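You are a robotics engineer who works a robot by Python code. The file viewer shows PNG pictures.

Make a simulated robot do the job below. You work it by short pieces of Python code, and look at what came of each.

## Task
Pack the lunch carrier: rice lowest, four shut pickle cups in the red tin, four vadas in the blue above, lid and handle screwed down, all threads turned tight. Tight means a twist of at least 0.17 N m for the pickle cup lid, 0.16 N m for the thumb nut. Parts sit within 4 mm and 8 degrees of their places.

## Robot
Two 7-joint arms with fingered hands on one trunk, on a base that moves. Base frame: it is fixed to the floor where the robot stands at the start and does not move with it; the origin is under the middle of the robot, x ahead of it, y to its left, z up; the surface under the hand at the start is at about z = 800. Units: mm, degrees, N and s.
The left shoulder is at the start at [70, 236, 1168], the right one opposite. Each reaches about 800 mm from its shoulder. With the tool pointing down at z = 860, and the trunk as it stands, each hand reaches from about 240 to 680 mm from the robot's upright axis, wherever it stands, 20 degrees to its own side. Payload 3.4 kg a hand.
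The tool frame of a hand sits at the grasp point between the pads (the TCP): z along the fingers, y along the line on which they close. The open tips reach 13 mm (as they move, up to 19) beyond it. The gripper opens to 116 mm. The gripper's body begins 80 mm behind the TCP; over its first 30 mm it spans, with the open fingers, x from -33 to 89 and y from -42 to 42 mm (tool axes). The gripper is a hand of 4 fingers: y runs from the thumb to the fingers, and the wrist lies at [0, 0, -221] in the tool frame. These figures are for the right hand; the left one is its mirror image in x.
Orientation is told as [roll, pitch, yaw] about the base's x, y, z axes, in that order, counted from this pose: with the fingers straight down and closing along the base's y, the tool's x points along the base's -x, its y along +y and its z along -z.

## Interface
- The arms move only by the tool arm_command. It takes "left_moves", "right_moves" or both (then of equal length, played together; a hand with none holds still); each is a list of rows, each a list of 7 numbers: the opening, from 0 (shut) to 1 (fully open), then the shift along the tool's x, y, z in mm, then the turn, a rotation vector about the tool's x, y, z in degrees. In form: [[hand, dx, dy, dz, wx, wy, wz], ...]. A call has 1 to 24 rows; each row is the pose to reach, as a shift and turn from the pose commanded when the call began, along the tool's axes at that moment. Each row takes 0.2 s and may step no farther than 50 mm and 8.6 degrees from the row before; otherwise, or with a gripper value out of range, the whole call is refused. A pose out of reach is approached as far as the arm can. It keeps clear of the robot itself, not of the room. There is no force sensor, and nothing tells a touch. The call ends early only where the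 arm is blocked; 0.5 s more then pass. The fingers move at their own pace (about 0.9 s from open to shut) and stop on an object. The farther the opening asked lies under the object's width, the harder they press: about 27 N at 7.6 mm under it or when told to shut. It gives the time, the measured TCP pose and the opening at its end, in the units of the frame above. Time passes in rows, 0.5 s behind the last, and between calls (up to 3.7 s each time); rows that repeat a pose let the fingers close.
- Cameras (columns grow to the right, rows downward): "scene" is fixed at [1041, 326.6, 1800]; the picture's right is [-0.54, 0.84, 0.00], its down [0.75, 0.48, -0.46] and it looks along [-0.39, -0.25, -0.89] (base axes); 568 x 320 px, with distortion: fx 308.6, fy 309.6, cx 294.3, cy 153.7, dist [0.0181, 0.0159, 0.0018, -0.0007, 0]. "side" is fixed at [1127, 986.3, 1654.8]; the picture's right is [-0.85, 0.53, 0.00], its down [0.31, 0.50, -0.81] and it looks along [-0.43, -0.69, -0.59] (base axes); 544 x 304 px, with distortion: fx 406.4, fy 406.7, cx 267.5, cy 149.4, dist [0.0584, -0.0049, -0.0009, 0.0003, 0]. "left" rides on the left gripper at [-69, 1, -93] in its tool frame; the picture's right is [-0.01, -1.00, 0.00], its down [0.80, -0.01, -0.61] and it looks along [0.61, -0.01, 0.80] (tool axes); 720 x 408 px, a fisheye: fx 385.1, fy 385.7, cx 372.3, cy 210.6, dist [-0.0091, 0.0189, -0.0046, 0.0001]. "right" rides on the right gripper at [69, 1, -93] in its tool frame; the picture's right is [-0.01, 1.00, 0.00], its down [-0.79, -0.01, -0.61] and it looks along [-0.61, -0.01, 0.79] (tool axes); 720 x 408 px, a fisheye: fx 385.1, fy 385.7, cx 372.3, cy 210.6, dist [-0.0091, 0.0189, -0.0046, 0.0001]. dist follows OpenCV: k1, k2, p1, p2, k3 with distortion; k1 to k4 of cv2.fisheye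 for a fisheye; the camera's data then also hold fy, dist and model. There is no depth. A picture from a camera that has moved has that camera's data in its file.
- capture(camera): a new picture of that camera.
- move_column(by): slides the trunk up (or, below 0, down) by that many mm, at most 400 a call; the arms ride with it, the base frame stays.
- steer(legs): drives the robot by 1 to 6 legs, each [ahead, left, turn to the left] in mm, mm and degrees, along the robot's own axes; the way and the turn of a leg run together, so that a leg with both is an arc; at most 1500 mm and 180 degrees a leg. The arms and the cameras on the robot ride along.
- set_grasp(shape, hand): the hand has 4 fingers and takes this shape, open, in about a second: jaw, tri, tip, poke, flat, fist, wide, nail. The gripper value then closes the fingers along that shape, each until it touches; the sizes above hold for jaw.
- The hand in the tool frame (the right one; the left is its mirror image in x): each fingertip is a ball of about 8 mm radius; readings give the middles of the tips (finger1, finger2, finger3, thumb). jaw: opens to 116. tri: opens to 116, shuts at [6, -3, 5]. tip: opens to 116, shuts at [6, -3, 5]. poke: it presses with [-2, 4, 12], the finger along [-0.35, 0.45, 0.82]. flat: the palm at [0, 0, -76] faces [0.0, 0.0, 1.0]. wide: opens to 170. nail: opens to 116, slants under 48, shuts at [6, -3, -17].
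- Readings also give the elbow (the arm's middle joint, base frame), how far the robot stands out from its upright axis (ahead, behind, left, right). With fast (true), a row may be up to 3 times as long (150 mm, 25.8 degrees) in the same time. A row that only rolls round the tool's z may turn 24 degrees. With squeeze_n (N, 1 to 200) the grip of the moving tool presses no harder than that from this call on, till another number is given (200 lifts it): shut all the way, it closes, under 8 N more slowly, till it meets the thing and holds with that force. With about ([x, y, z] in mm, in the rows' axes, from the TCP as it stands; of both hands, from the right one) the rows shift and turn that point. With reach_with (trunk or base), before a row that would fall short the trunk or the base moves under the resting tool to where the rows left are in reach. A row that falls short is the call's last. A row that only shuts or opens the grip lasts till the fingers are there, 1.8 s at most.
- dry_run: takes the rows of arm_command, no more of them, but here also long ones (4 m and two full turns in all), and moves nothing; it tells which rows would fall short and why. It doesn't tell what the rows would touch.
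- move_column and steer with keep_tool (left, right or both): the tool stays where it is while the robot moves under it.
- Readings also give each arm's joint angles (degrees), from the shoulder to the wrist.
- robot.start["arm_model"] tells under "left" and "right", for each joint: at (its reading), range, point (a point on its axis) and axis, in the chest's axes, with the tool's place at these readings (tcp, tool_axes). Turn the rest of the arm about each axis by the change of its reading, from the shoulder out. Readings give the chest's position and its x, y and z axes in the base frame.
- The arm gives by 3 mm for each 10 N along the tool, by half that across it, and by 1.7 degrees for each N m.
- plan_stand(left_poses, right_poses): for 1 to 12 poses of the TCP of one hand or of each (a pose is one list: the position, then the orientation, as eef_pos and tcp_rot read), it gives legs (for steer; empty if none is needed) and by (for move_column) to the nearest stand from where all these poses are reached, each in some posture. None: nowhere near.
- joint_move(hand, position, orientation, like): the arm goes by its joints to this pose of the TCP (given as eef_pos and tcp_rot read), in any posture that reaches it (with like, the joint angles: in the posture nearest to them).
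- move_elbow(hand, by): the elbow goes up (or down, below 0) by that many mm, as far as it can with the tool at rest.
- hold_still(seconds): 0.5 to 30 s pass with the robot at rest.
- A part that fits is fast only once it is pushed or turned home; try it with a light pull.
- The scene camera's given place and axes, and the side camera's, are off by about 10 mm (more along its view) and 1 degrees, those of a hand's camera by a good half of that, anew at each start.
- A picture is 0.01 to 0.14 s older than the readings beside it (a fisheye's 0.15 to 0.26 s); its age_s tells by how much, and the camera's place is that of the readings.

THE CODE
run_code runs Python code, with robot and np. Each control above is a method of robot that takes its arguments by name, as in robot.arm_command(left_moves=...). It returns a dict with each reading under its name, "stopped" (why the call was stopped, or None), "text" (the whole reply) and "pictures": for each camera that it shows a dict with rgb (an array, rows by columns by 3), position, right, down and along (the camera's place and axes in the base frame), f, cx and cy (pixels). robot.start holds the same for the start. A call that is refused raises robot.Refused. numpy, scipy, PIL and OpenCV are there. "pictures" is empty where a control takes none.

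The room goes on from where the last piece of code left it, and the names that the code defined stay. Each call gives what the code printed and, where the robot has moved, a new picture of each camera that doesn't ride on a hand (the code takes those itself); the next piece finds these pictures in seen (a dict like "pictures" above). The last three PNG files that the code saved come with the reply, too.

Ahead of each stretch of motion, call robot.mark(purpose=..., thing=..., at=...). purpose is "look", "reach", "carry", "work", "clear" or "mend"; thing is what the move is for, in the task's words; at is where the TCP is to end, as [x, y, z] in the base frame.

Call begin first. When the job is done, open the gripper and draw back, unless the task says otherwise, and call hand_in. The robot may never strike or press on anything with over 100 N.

Request:
begin()

```text
The code runs in /workdir/runs/start0.
clock: 0.0
left_eef_pos: [519.0, 223.4, 1125.2]
left_tcp_rot: [0.0, 0.1, 0.0]
left_width: 116.0
left_shape: jaw
left_fingertips: [[-18.9, 66.1, 5.4], [18.9, 65.3, 5.3], [19.1, -67.0, 4.8], [-19.1, -66.3, 4.7]]
left_joint angles: [99.7, 39.2, -71.6, 79.7, -86.6, 115.3, -47.5]
left_elbow: [293.2, 388.9, 1216.2]
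right_eef_pos: [424.5, -182.5, 1075.5]
right_tcp_rot: [0.0, 0.0, 0.0]
right_width: 115.9
right_shape: jaw
right_fingertips: [[18.7, 66.0, 5.3], [-19.1, 65.3, 4.3], [-18.4, -66.4, 4.9], [19.0, -65.6, 4.4]]
right_joint angles: [85.7, 46.2, -61.0, 110.1, -83.7, 115.2, 154.5]
right_elbow: [277.6, -414.6, 1167.9]
trunk travel left (down, up): [-675.0, 265.0]
robot x, y, heading: [2.5, 1.9, -0.1]
stands out: [615.0, 263.0, 461.0, 489.0]
chest position: [3.0, 1.9, 1167.8]
chest axes: [[1.0, 0.0, -0.003], [0.0, 1.0, 0.0], [0.003, 0.0, 1.0]]
at 0 s; pictures: scene, side
```

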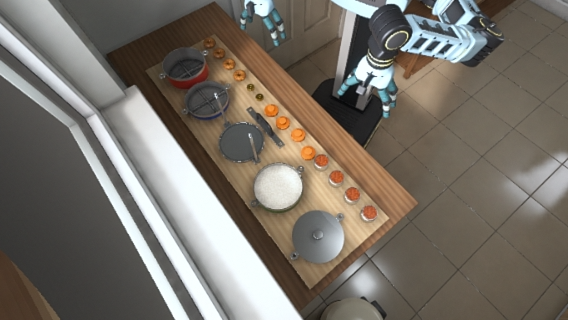

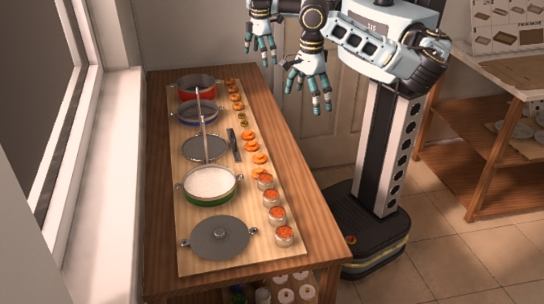

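```python
import numpy as np, cv2, os
from PIL import Image
print(robot.start.keys())
for k,v in robot.start.items():
    if k not in('pictures','text'): print(k, v)
P=robot.start['pictures']
for k,v in P.items():
    print(k,{a:(b if a!='rgb' else b.shape) for a,b in v.items()})
def save(name,rgb,s=1,box=None):
    im=Image.fromarray(rgb)
    if box: im=im.crop(box)
    im=im.resize((int(im.width*s),int(im.height*s)),Image.BICUBIC)
    im.save(name)
save('scene.png',P['scene']['rgb'],4,(130,20,430,310))
save('side.png',P['side']['rgb'],5,(140,55,340,290))
print(os.getcwd())
```

```text
dict_keys(['stopped', 'text', 'clock', 'left_eef_pos', 'left_tcp_rot', 'left_width', 'left_shape', 'left_fingertips', 'left_joint angles', 'left_elbow', 'right_eef_pos', 'right_tcp_rot', 'right_width', 'right_shape', 'right_fingertips', 'right_joint angles', 'right_elbow', 'trunk travel left (down, up)', 'robot x, y, heading', 'stands out', 'chest position', 'chest axes', 'pictures', 'arm_model'])
stopped None
clock 0.0
left_eef_pos [519.0, 223.4, 1125.2]
left_tcp_rot [0.0, 0.1, 0.0]
left_width 116.0
left_shape jaw
left_fingertips [[-18.9, 66.1, 5.4], [18.9, 65.3, 5.3], [19.1, -67.0, 4.8], [-19.1, -66.3, 4.7]]
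left_joint angles [99.7, 39.2, -71.6, 79.7, -86.6, 115.3, -47.5]
left_elbow [293.2, 388.9, 1216.2]
right_eef_pos [424.5, -182.5, 1075.5]
right_tcp_rot [0.0, 0.0, 0.0]
right_width 115.9
right_shape jaw
right_fingertips [[18.7, 66.0, 5.3], [-19.1, 65.3, 4.3], [-18.4, -66.4, 4.9], [19.0, -65.6, 4.4]]
right_joint angles [85.7, 46.2, -61.0, 110.1, -83.7, 115.2, 154.5]
right_elbow [277.6, -414.6, 1167.9]
trunk travel left (down, up) [-675.0, 265.0]
robot x, y, heading [2.5, 1.9, -0.1]
stands out [615.0, 263.0, 461.0, 489.0]
chest position [3.0, 1.9, 1167.8]
chest axes [[1.0, 0.0, -0.003], [0.0, 1.0, 0.0], [0.003, 0.0, 1.0]]
arm_model {'left': {'at': [99.7, 39.19, -71.65, 79.73, -86.58, 115.26, -47.47], 'range': [[-66.0, 170.0], [-23.0, 147.0], [-147.0, 147.0], [2.0, 144.0], [-164.0, 164.0], [-115.0, 115.0], [-172.0, 172.0]], 'point': [[66.4, 169.2, 0.3], [66.4, 236.1, 0.3], [129.1, 287.9, 11.2], [290.7, 387.8, 48.5], [374.0, 350.1, 91.9], [511.1, 223.9, 180.6], [511.4, 223.9, 125.6]], 'axis': [[0.0, -1.0, 0.0], [-0.1714, 0.0, 0.9852], [-0.7635, -0.6319, -0.1329], [0.3587, -0.244, -0.901], [-0.6645, 0.6111, -0.4301], [0.6758, 0.7371, 0.0033], [-0.0049, 0.0001, 1.0]], 'slides': [False, False, False, False, False, False, False], 'tcp': [512.2, 223.9, -40.8], 'tool_axes': [[-1.0, -0.0003, -0.0049], [-0.0003, 1.0, -0.0001], [0.0049, -0.0001, -1.0]]}, 'right': {'at': [85.68, 46.16, -61.04, 110.08, -83.74, 115.21, 154.54], 'range': [[-66.0, 170.0], [-23.0, 147.0], [-147.0, 147.0], [2.0, 144.0], [-164.0, 164.0], [-115.0, 115.0], [-172.0, 172.0]], 'point': [[66.4, -169.2, 0.3], [66.4, -236.1, 0.3], [123.1, -295.3, -3.8], [274.4, -416.0, -0.9], [337.1, -350.1, 43.6], [417.0, -181.5, 131.9], [417.3, -181.5, 76.9]], 'axis': [[0.0, -1.0, 0.0], [-0.0723, 0.0, -0.9974], [0.6908, -0.7213, -0.0501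], [-0.285, -0.3353, 0.898], [0.3869, 0.8169, 0.4278], [-0.9028, 0.43, -0.0045], [0.005, 0.0, -1.0]], 'slides': [False, False, False, False, False, False, False], 'tcp': [418.1, -181.5, -89.5], 'tool_axes': [[-1.0, 0.0, -0.005], [0.0, 1.0, 0.0], [0.005, 0.0, -1.0]]}}
scene {'position': array([1041. ,  326.6, 1800. ]), 'right': array([-0.5356,  0.8445,  0.    ]), 'down': array([ 0.7507,  0.4761, -0.4581]), 'along': array([-0.3868, -0.2453, -0.8889]), 'f': 308.6, 'cx': 294.3, 'cy': 153.7, 'fy': 309.6, 'dist': array([ 0.0181,  0.0159,  0.0018, -0.0007,  0.    ]), 'model': 'radial', 'age_s': 0.087, 'rgb': (320, 568, 3)}
right {'position': array([ 357.3, -182. , 1169.9]), 'right': array([9.6e-03, 1.0e+00, 2.0e-04]), 'down': array([ 0.7953, -0.0078,  0.6061]), 'along': array([ 0.6061, -0.0056, -0.7953]), 'f': 385.1, 'cx': 372.3, 'cy': 210.6, 'fy': 385.7, 'dist': array([-0.0091,  0.0189, -0.0046,  0.0001]), 'model': 'fisheye', 'age_s': 0.18, 'rgb': (408, 720, 3)}
left {'position': array([ 587.4,  224. , 1217.3]), 'right': array([ 9.5e-03, -1.0e+00,  7.0e-04]), 'down': array([-0.794 , -0.0071,  0.6079]), 'along': array([-0.6079, -0.0062, -0.7941]), 'f': 385.1, 'cx': 372.3, 'cy': 210.6, 'fy': 385.7, 'dist': array([-0.0091,  0.0189, -0.0046,  0.0001]), 'model': 'fisheye', 'age_s': 0.25, 'rgb': (408, 720, 3)}
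side {'position': array([1127. ,  986.3, 1654.8]), 'right': array([-0.8482,  0.5297,  0.    ]), 'down': array([ 0.312 ,  0.4995, -0.8082]), 'along': array([-0.4281, -0.6855, -0.5889]), 'f': 406.4, 'cx': 267.5, 'cy': 149.4, 'fy': 406.7, 'dist': array([ 0.0584, -0.0049, -0.0009,  0.0003,  0.    ]), 'model': 'radial', 'age_s': 0.067, 'rgb': (304, 544, 3)}
/workdir/runs/start0
at 0 s; pictures: scene.png, side.png
```

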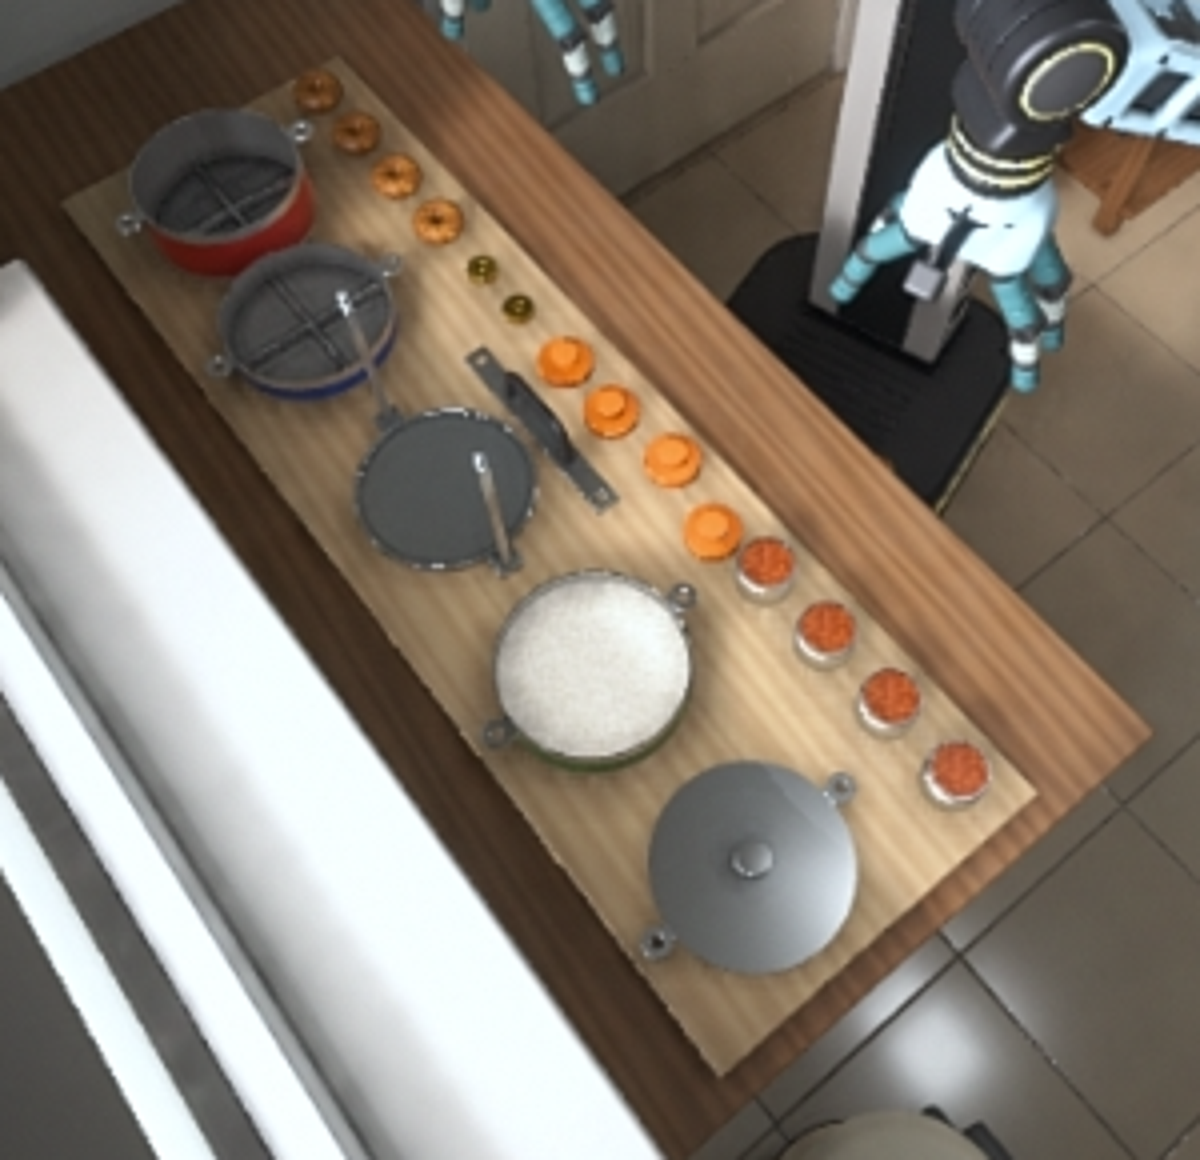

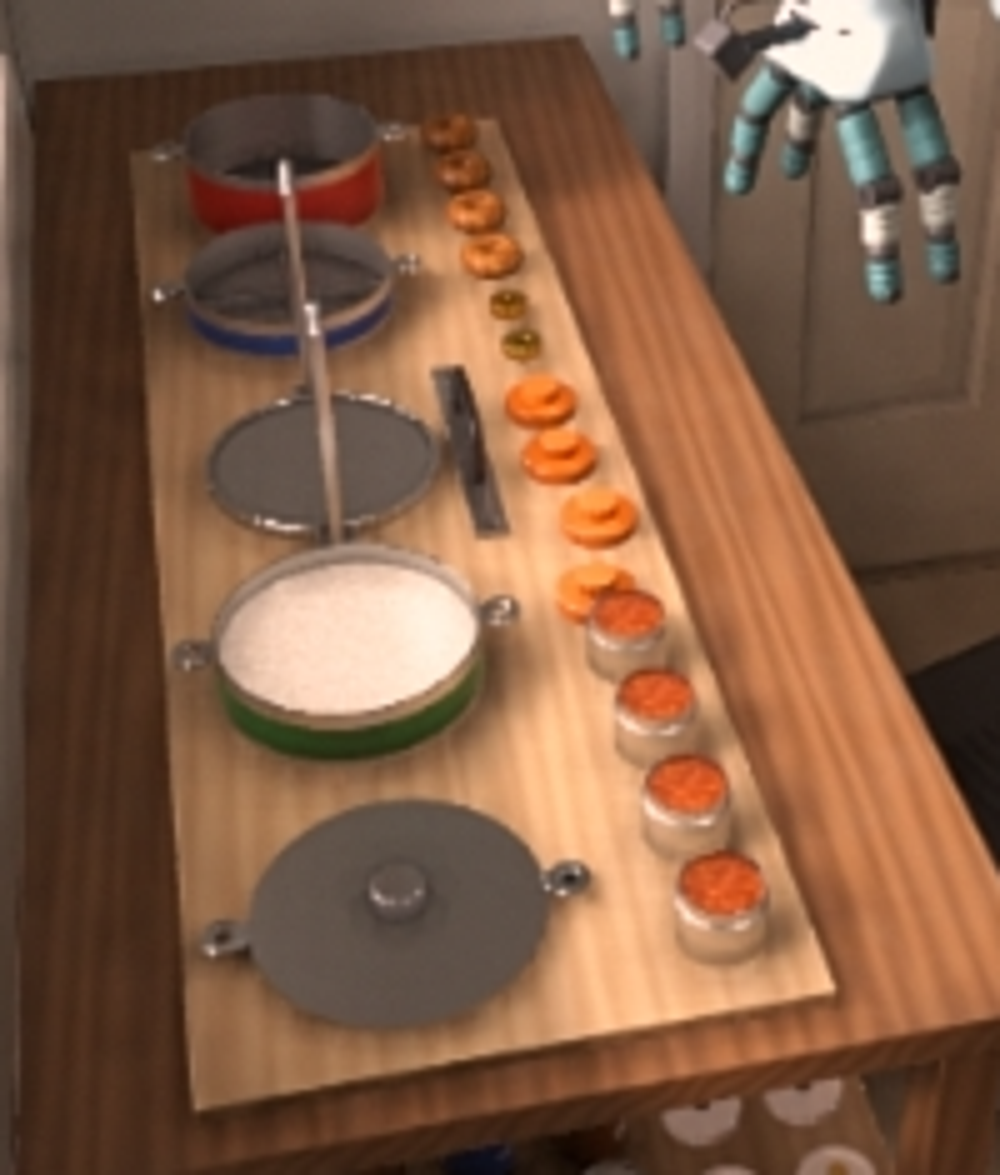

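```python
r=robot.capture(camera='left'); print(r.keys()); print(r['text'])
L0=r['pictures']['left']
R0=robot.capture(camera='right')['pictures']['right']
save('l.png',L0['rgb'],2); save('r.png',R0['rgb'],2)
print({a:b for a,b in L0.items() if a!='rgb'})
```

```text
dict_keys(['stopped', 'text', 'taken', 'pictures'])
taken
{'position': array([ 587.4,  224. , 1217.3]), 'right': array([ 9.5e-03, -1.0e+00,  7.0e-04]), 'down': array([-0.794 , -0.0071,  0.6079]), 'along': array([-0.6079, -0.0062, -0.7941]), 'f': 385.1, 'cx': 372.3, 'cy': 210.6, 'fy': 385.7, 'dist': array([-0.0091,  0.0189, -0.0046,  0.0001]), 'model': 'fisheye', 'age_s': 0.25}
at 0 s; pictures: l.png, r.png
```

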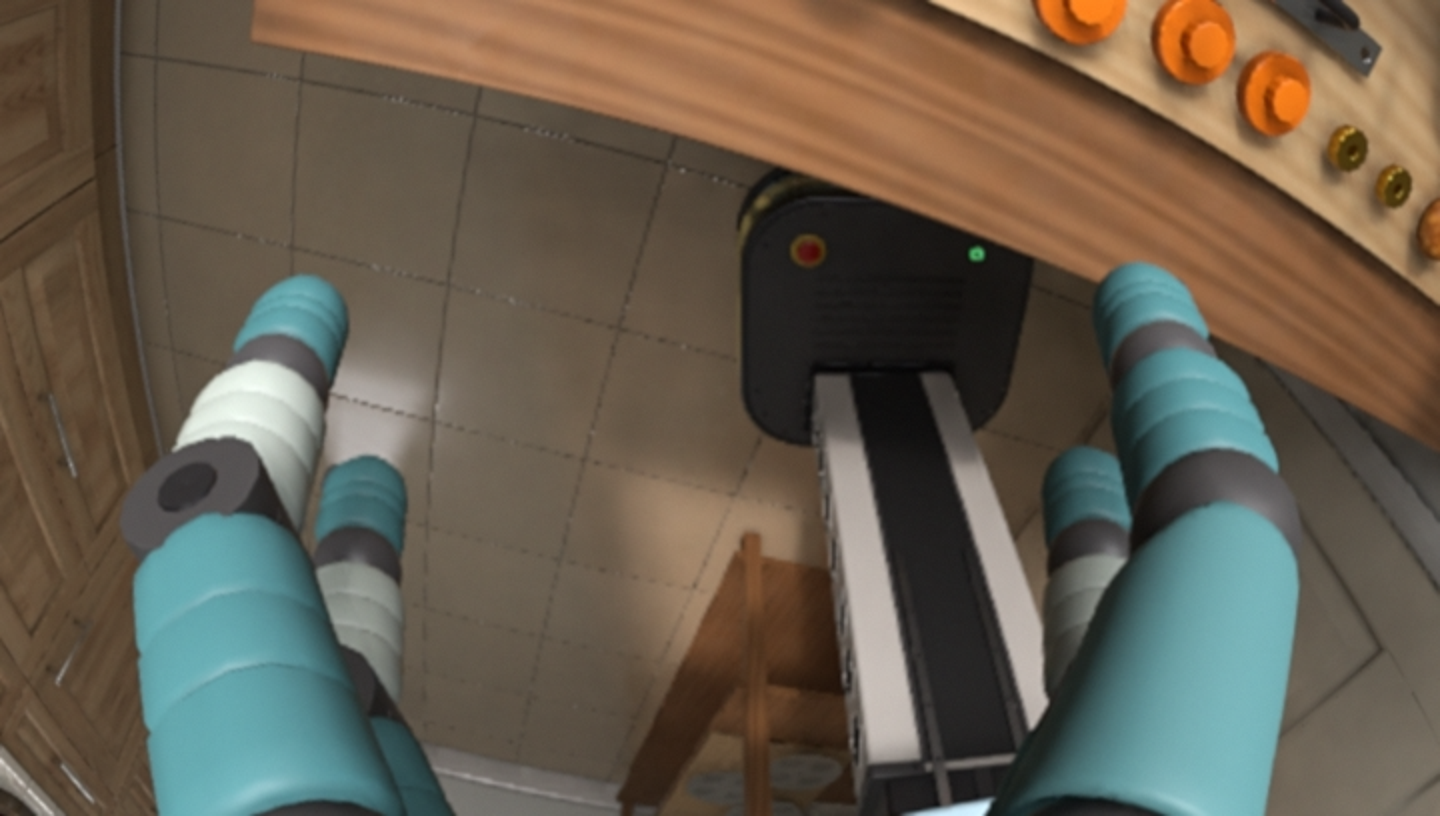

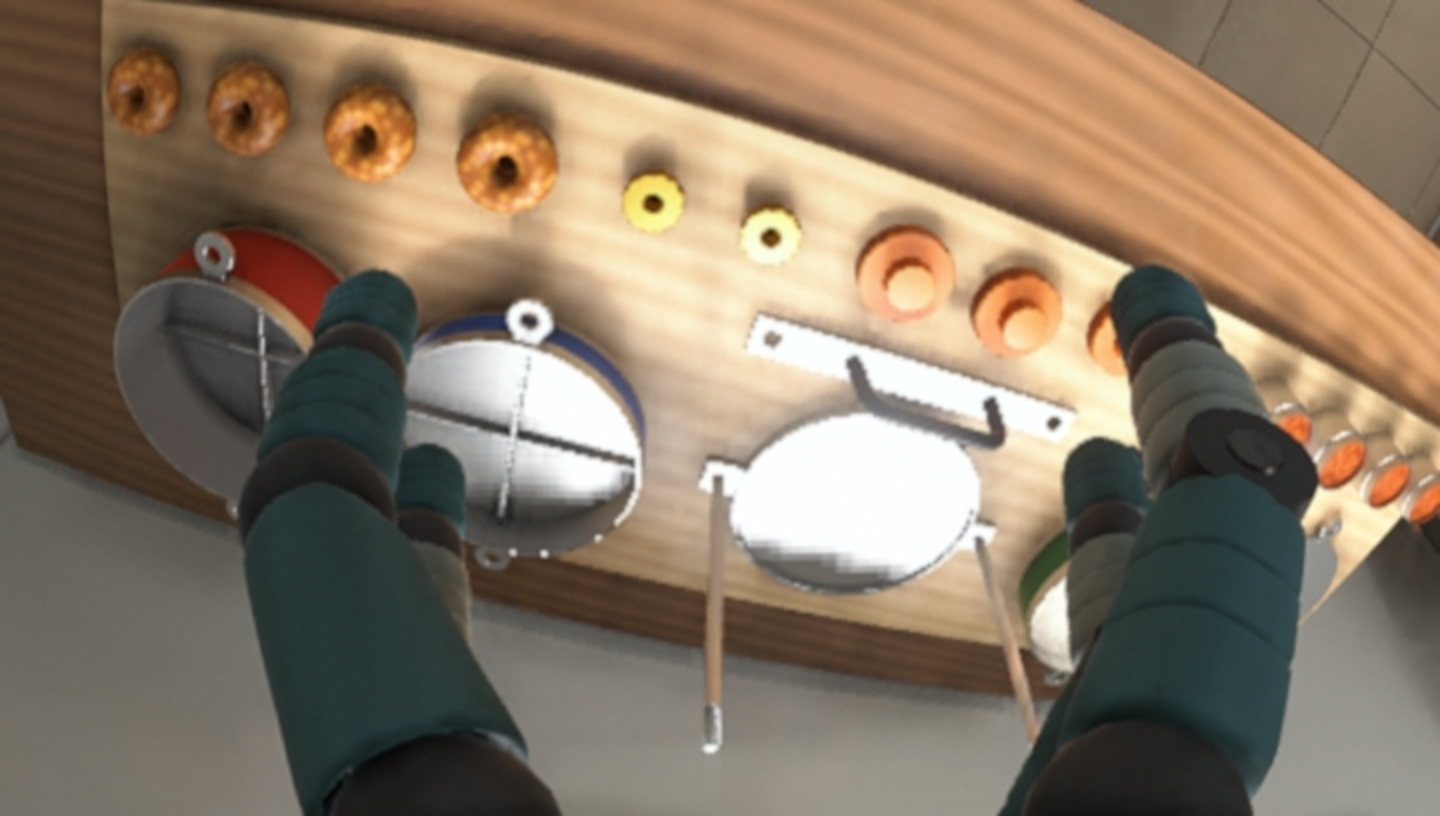

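```python
from scipy.spatial.transform import Rotation as Rot
from scipy.optimize import least_squares
from PIL import ImageDraw
np.set_printoptions(precision=2,suppress=True,linewidth=160)
def camR(c):
    M=np.array([c['right'],c['down'],c['along']],float)
    U,_,Vt=np.linalg.svd(M); return U@Vt
def proj(c,X):
    X=np.atleast_2d(np.array(X,float)); Y=(X-c['position'])@camR(c).T
    d=c['dist']
    if c['model']=='fisheye':
        r=np.hypot(Y[:,0],Y[:,1])+1e-9; th=np.arctan2(r,Y[:,2])
        td=th*(1+d[0]*th**2+d[1]*th**4+d[2]*th**6+d[3]*th**8)
        x=td*Y[:,0]/r; y=td*Y[:,1]/r
    else:
        a=Y[:,0]/Y[:,2]; b=Y[:,1]/Y[:,2]; r2=a*a+b*b
        k=1+d[0]*r2+d[1]*r2**2+d[4]*r2**3
        x=a*k+2*d[2]*a*b+d[3]*(r2+2*a*a); y=b*k+d[2]*(r2+2*b*b)+2*d[3]*a*b
    return np.stack([c['f']*x+c['cx'],c['fy']*y+c['cy']],1)
def ray(c,uv):
    uv=np.atleast_2d(np.array(uv,float)); d=c['dist']
    x=(uv[:,0]-c['cx'])/c['f']; y=(uv[:,1]-c['cy'])/c['fy']
    if c['model']=='fisheye':
        td=np.hypot(x,y)+1e-12; th=td.copy()
        for i in range(20): th=td/(1+d[0]*th**2+d[1]*th**4+d[2]*th**6+d[3]*th**8)
        v=np.stack([np.sin(th)*x/td,np.sin(th)*y/td,np.cos(th)],1)
    else:
        a=x.copy();b=y.copy()
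        for i in range(20):
            r2=a*a+b*b; k=1+d[0]*r2+d[1]*r2**2+d[4]*r2**3
            a,b=(x-2*d[2]*a*b-d[3]*(r2+2*a*a))/k,(y-d[2]*(r2+2*b*b)-2*d[3]*a*b)/k
        v=np.stack([a,b,np.ones_like(a)],1); v/=np.linalg.norm(v,axis=1)[:,None]
    return v@camR(c)
def onz(c,uv,z):
    v=ray(c,uv); t=(z-c['position'][2])/v[:,2]; return c['position']+v*t[:,None]
def tri(obs):
    A=np.zeros((3,3));b=np.zeros(3)
    for c,uv in obs:
        v=ray(c,uv)[0]; M=np.eye(3)-np.outer(v,v); A+=M;b+=M@c['position']
    X=np.linalg.solve(A,b)
    return X,[ (proj(c,X)[0]-np.array(uv)).round(1).tolist() for c,uv in obs]
def crop(name,c,box,s,grid=10,pts=None,lines=None,gamma=1.0):
    rgb=c['rgb']
    if gamma!=1: rgb=(255*(rgb/255.)**gamma).astype(np.uint8)
    im=Image.fromarray(rgb).crop(box); im=im.resize((int(im.width*s),int(im.height*s)),Image.BICUBIC)
    d=ImageDraw.Draw(im)
    f=lambda u,v:((u+.5-box[0])*s,(v+.5-box[1])*s)
    if grid:
        for u in range((box[0]//grid+1)*grid,box[2],grid):
            x=f(u,0)[0]; d.line([x,0,x,6],fill=(0,255,0)); d.text((x+2,6),str(u),fill=(0,255,0))
            for v in range((box[1]//grid+1)*grid,box[3],grid):
                x,y=f(u,v); d.ellipse([x-1,y-1,x+1,y+1],fill=(0,255,0))
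        for v in range((box[1]//grid+1)*grid,box[3],grid):
            y=f(0,v)[1]; d.line([0,y,6,y],fill=(0,255,0)); d.text((8,y-5),str(v),fill=(0,255,0))
    if pts is not None:
        for u,v in pts:
            x,y=f(u,v); d.line([x-5,y,x+5,y],fill=(255,0,255)); d.line([x,y-5,x,y+5],fill=(255,0,255))
    if lines is not None:
        for l in lines: d.line([f(u,v) for u,v in l],fill=(0,255,255),width=1)
    if name: im.save(name)
    return im
S0=P['scene'];D0=P['side']
crop('a.png',S0,(140,25,300,175),8)
crop('b.png',S0,(230,140,400,300),8)
crop('c.png',D0,(165,70,285,190),10)
```

```text
at 0 s; pictures: a.png, b.png, c.png
```

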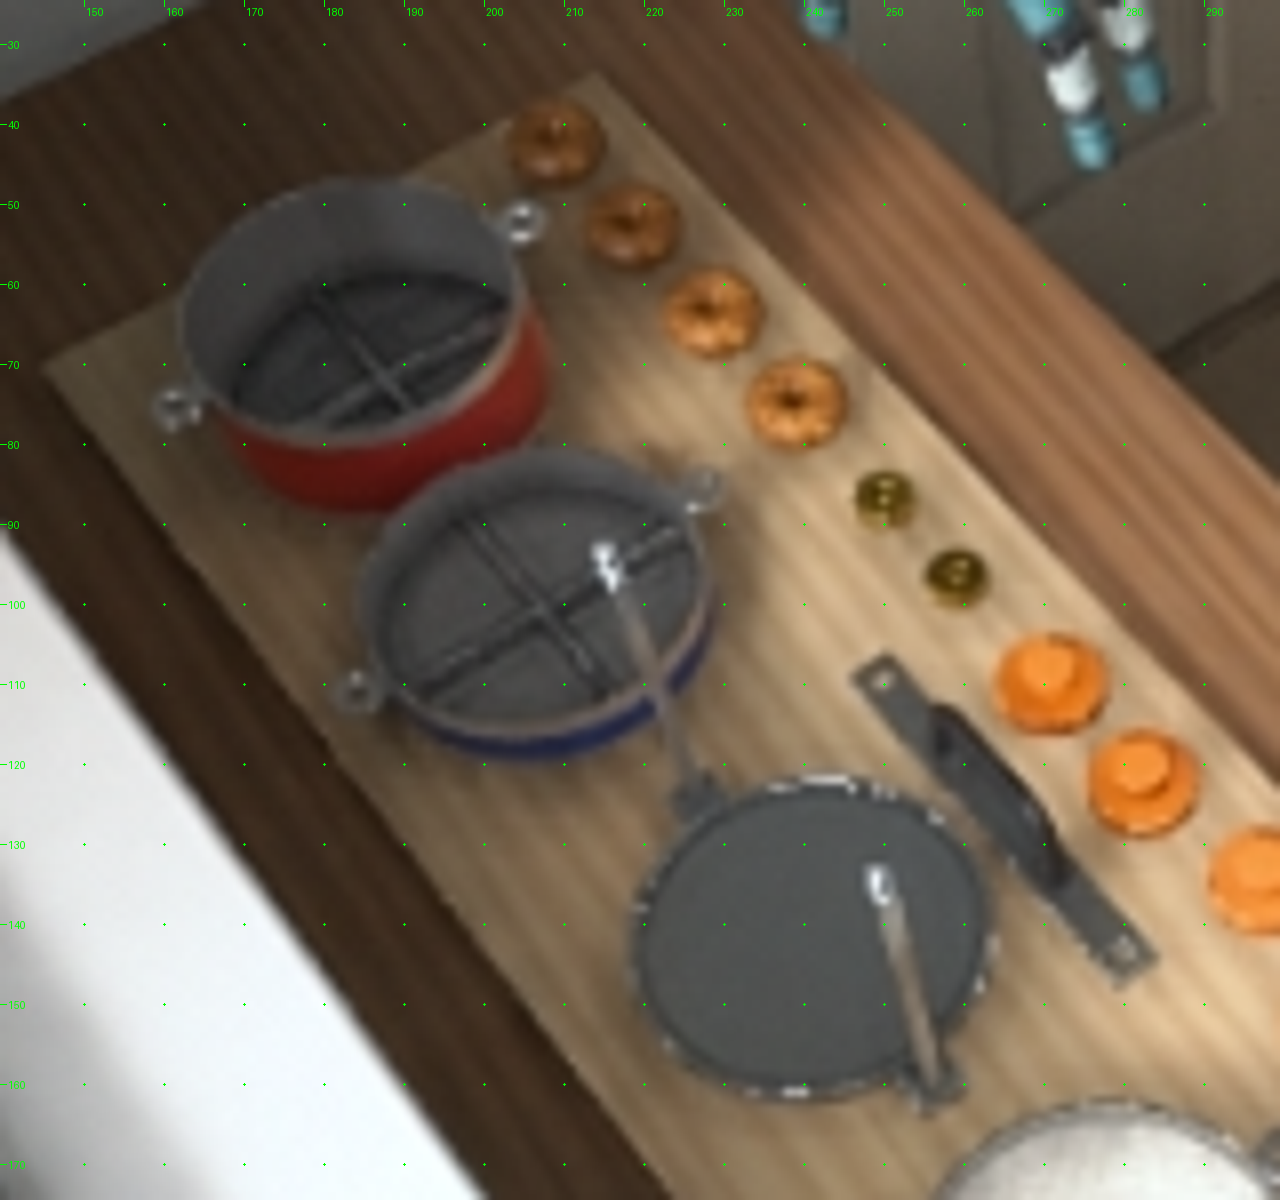

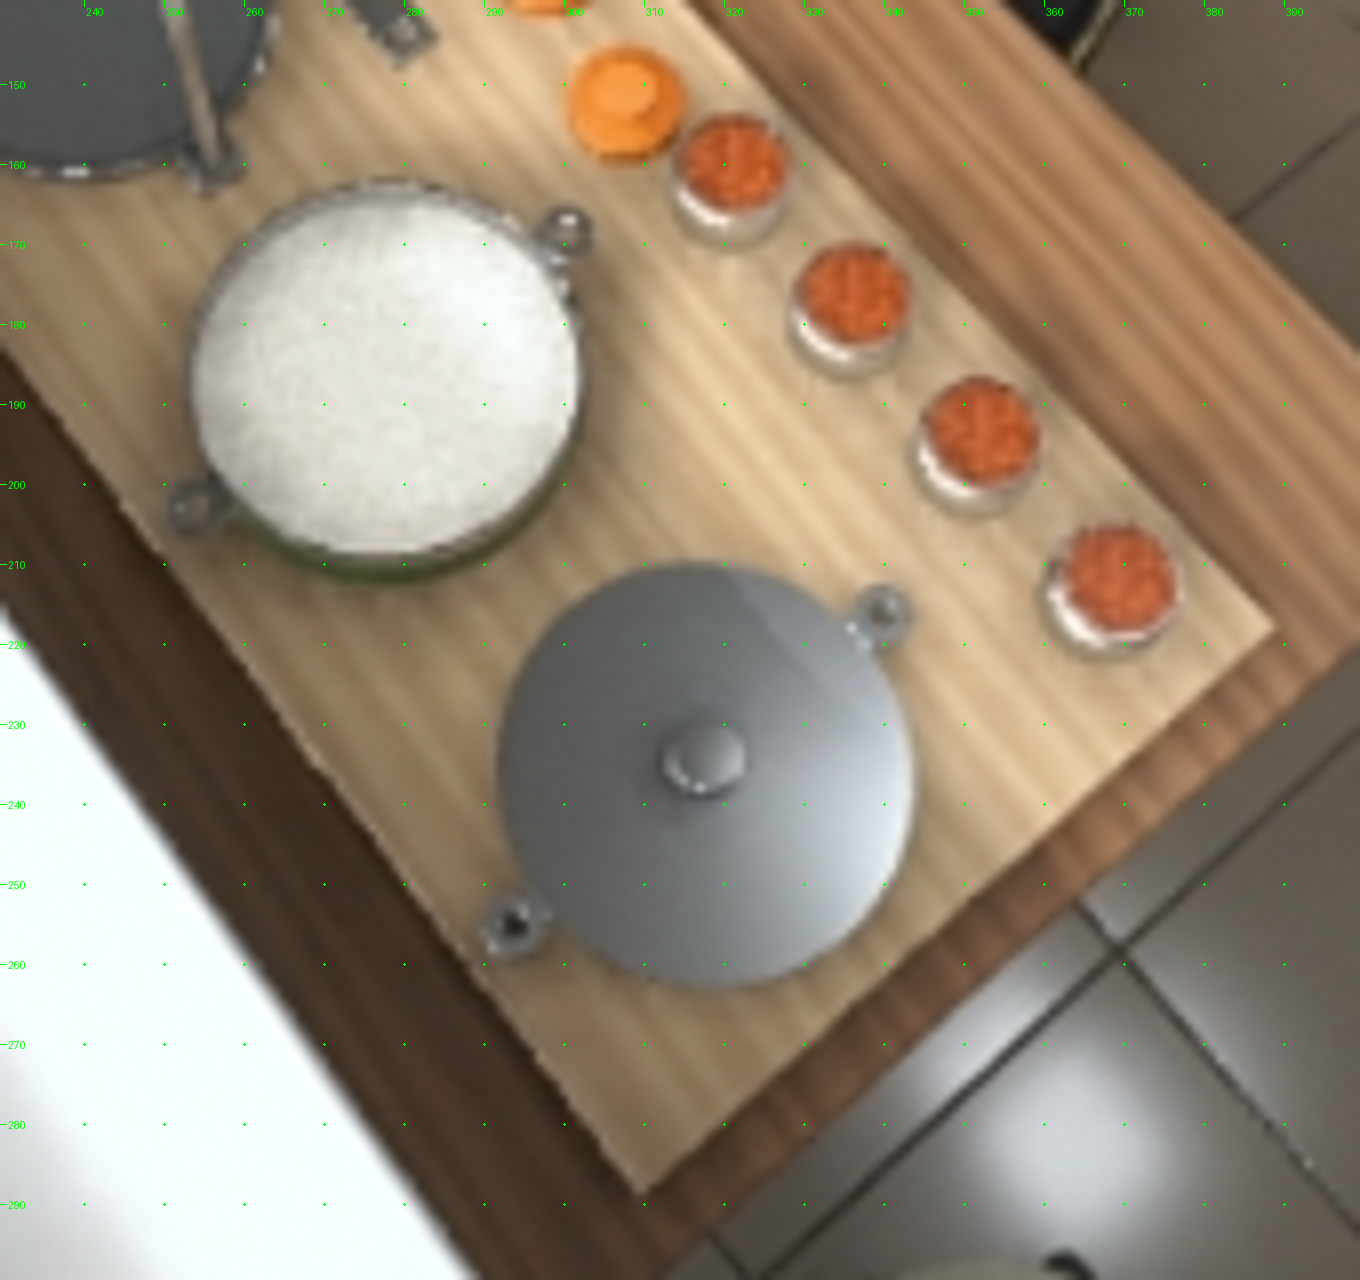

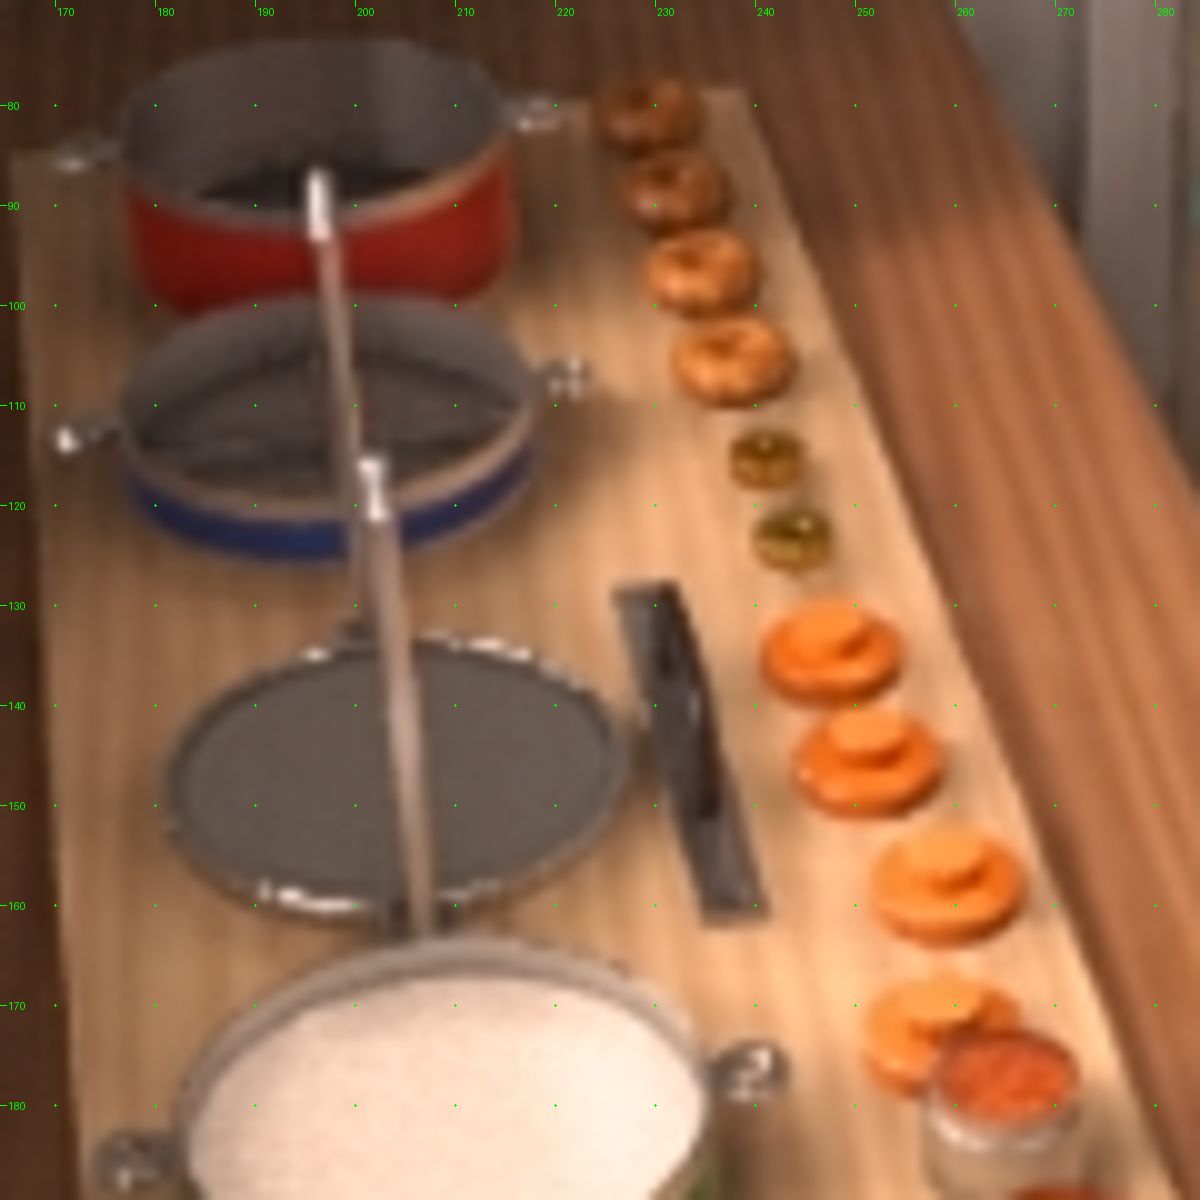

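```python
crop('a.png',R0,(40,0,360,300),4,20)
crop('b.png',R0,(330,80,720,390),4,20)
crop('c.png',D0,(165,160,315,285),9)
```

```text
at 0 s; pictures: a.png, b.png, c.png
```

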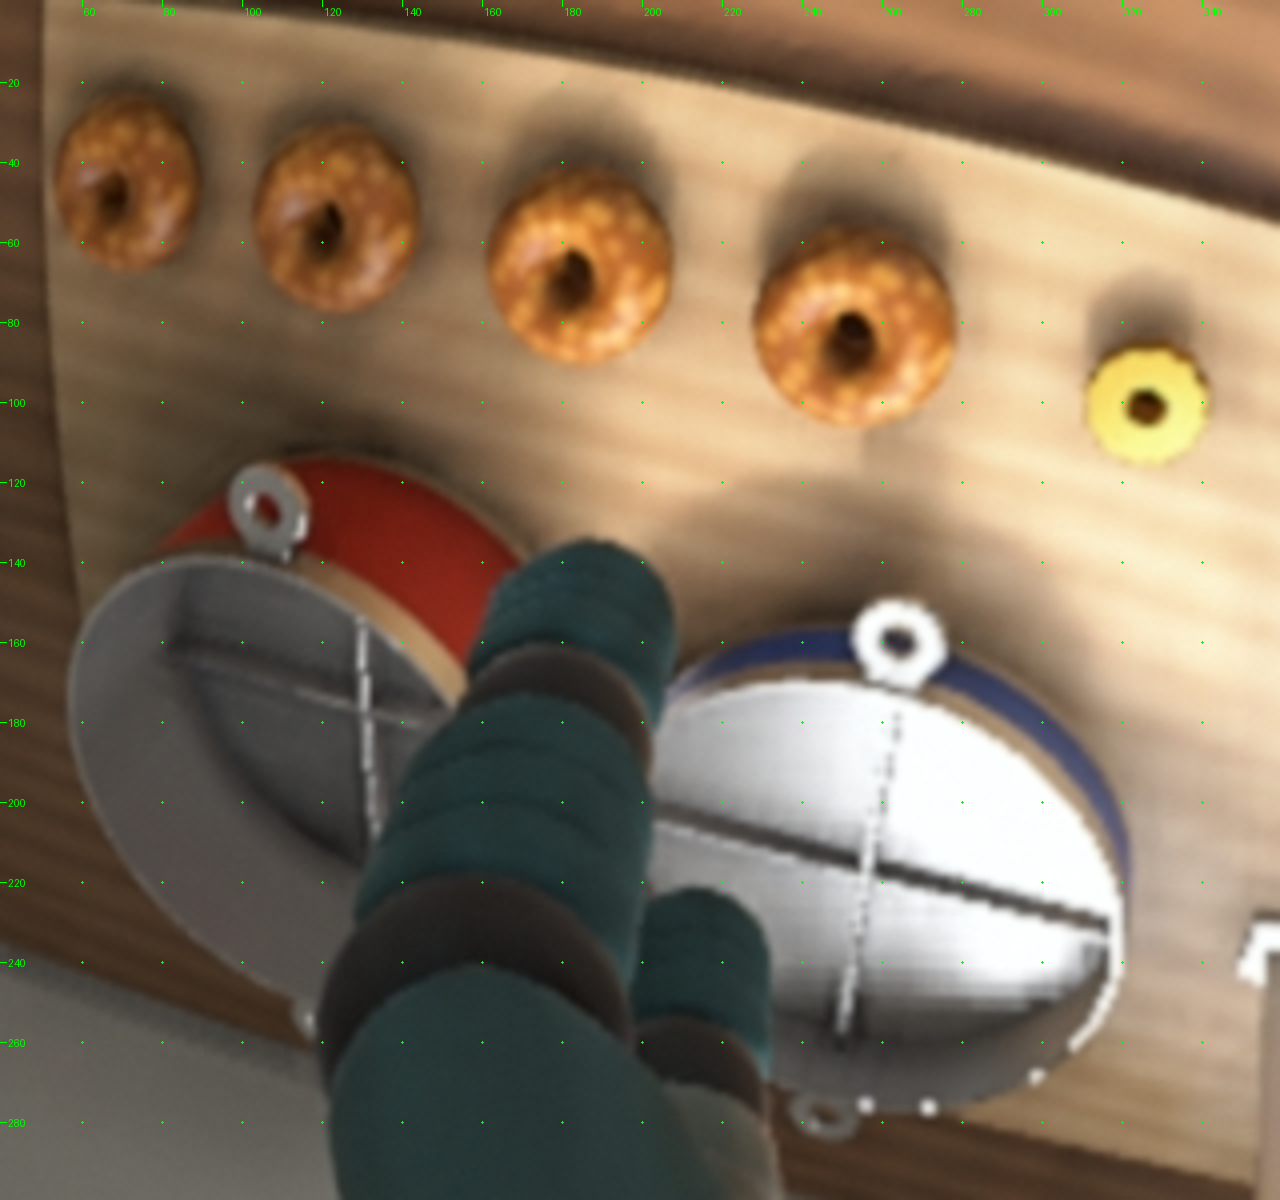

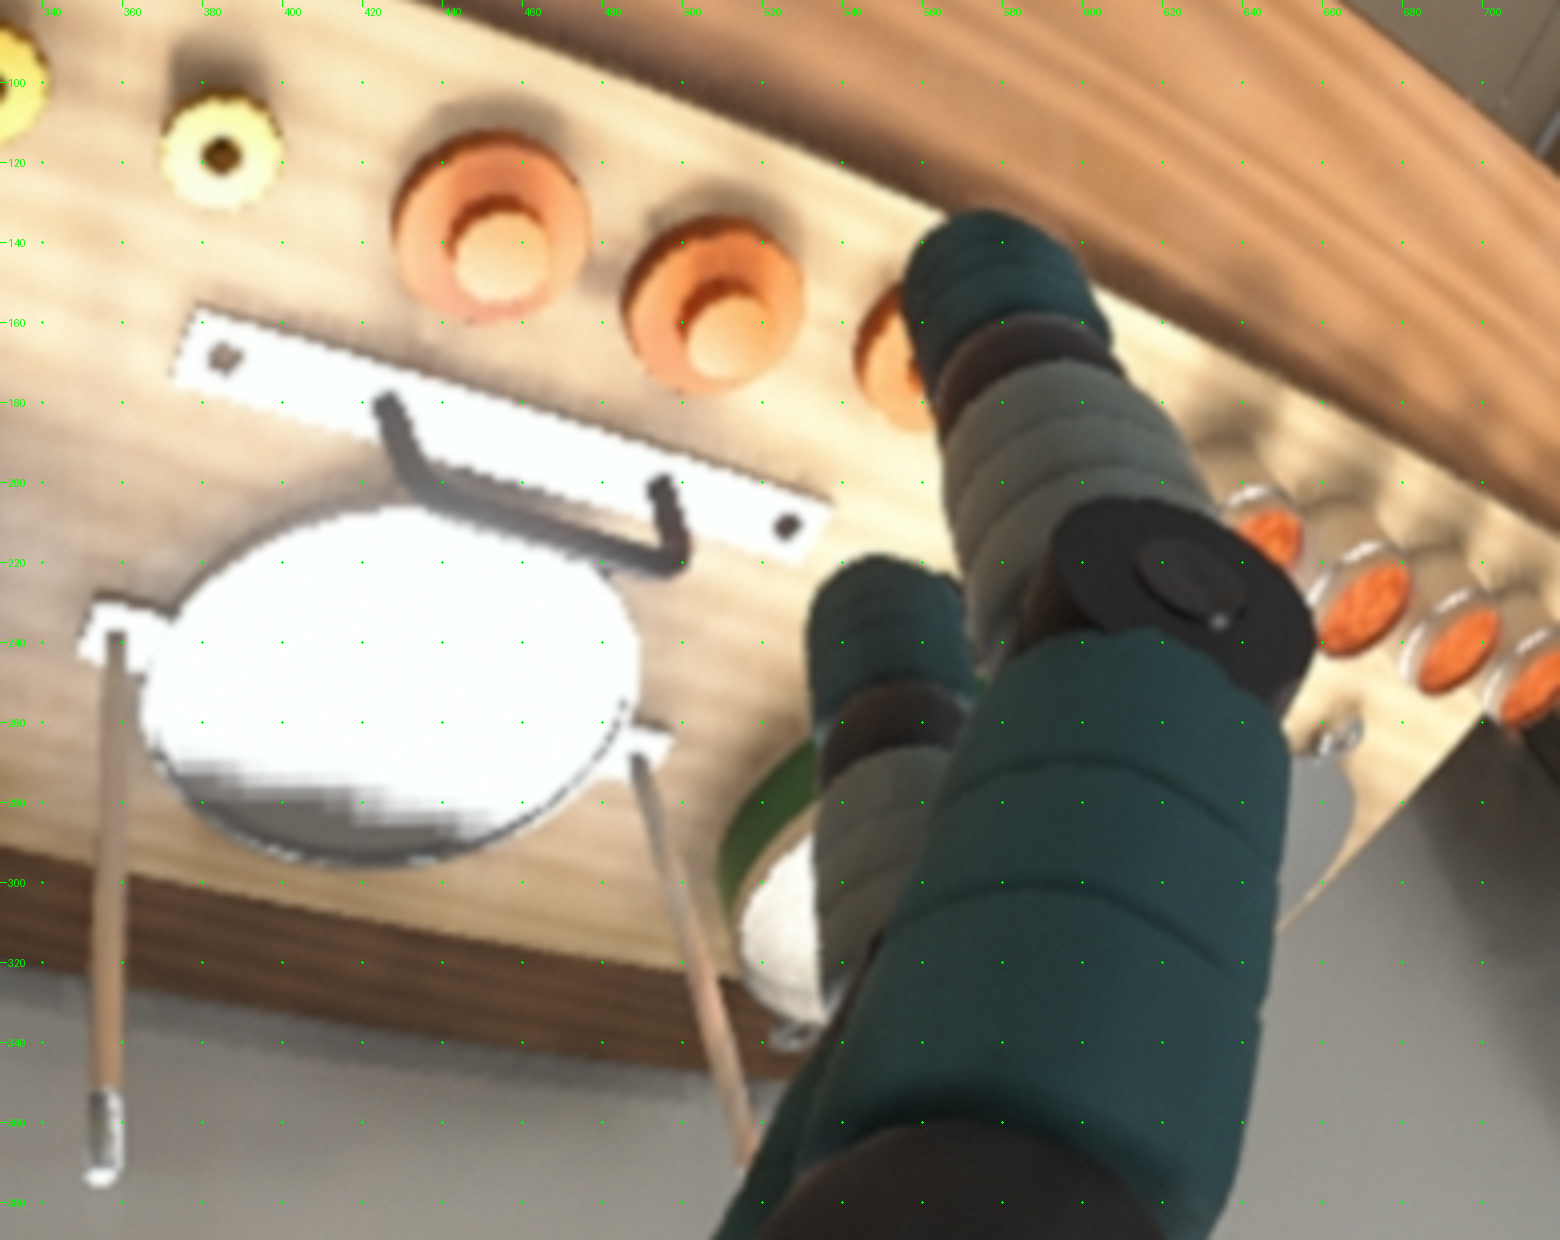

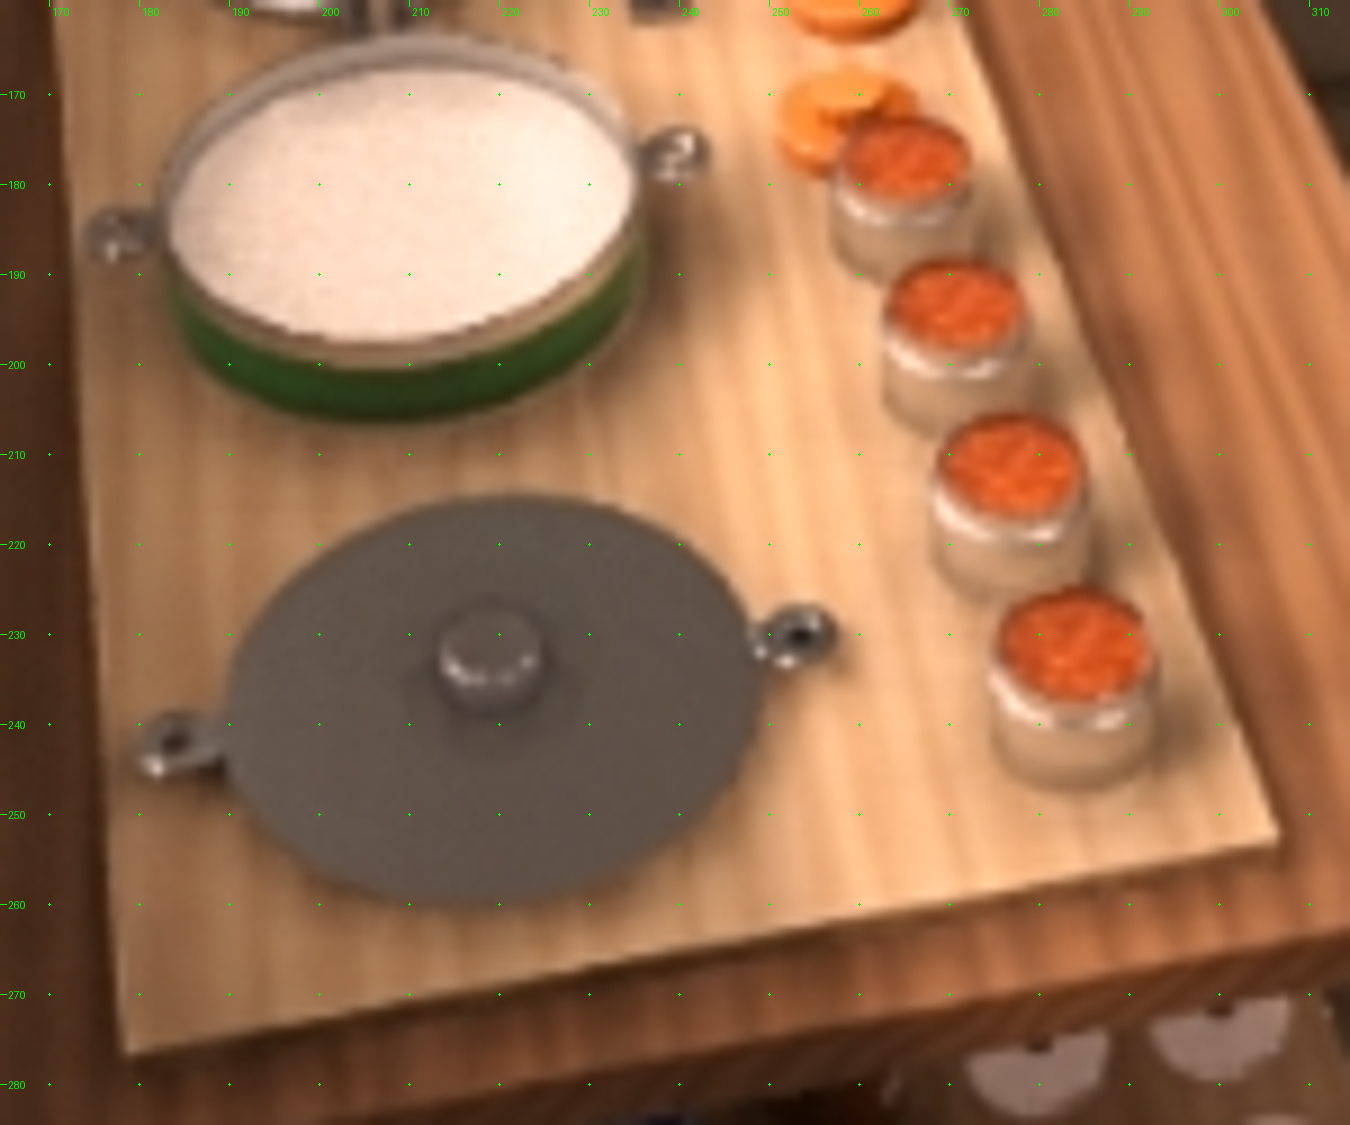

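```python
crop('a.png',L0,(490,0,720,150),6,20)
crop('b.png',S0,(240,95,330,175),12,10)
crop('c.png',S0,(225,0,410,125),7,10)
```

```text
at 0 s; pictures: a.png, b.png, c.png
```

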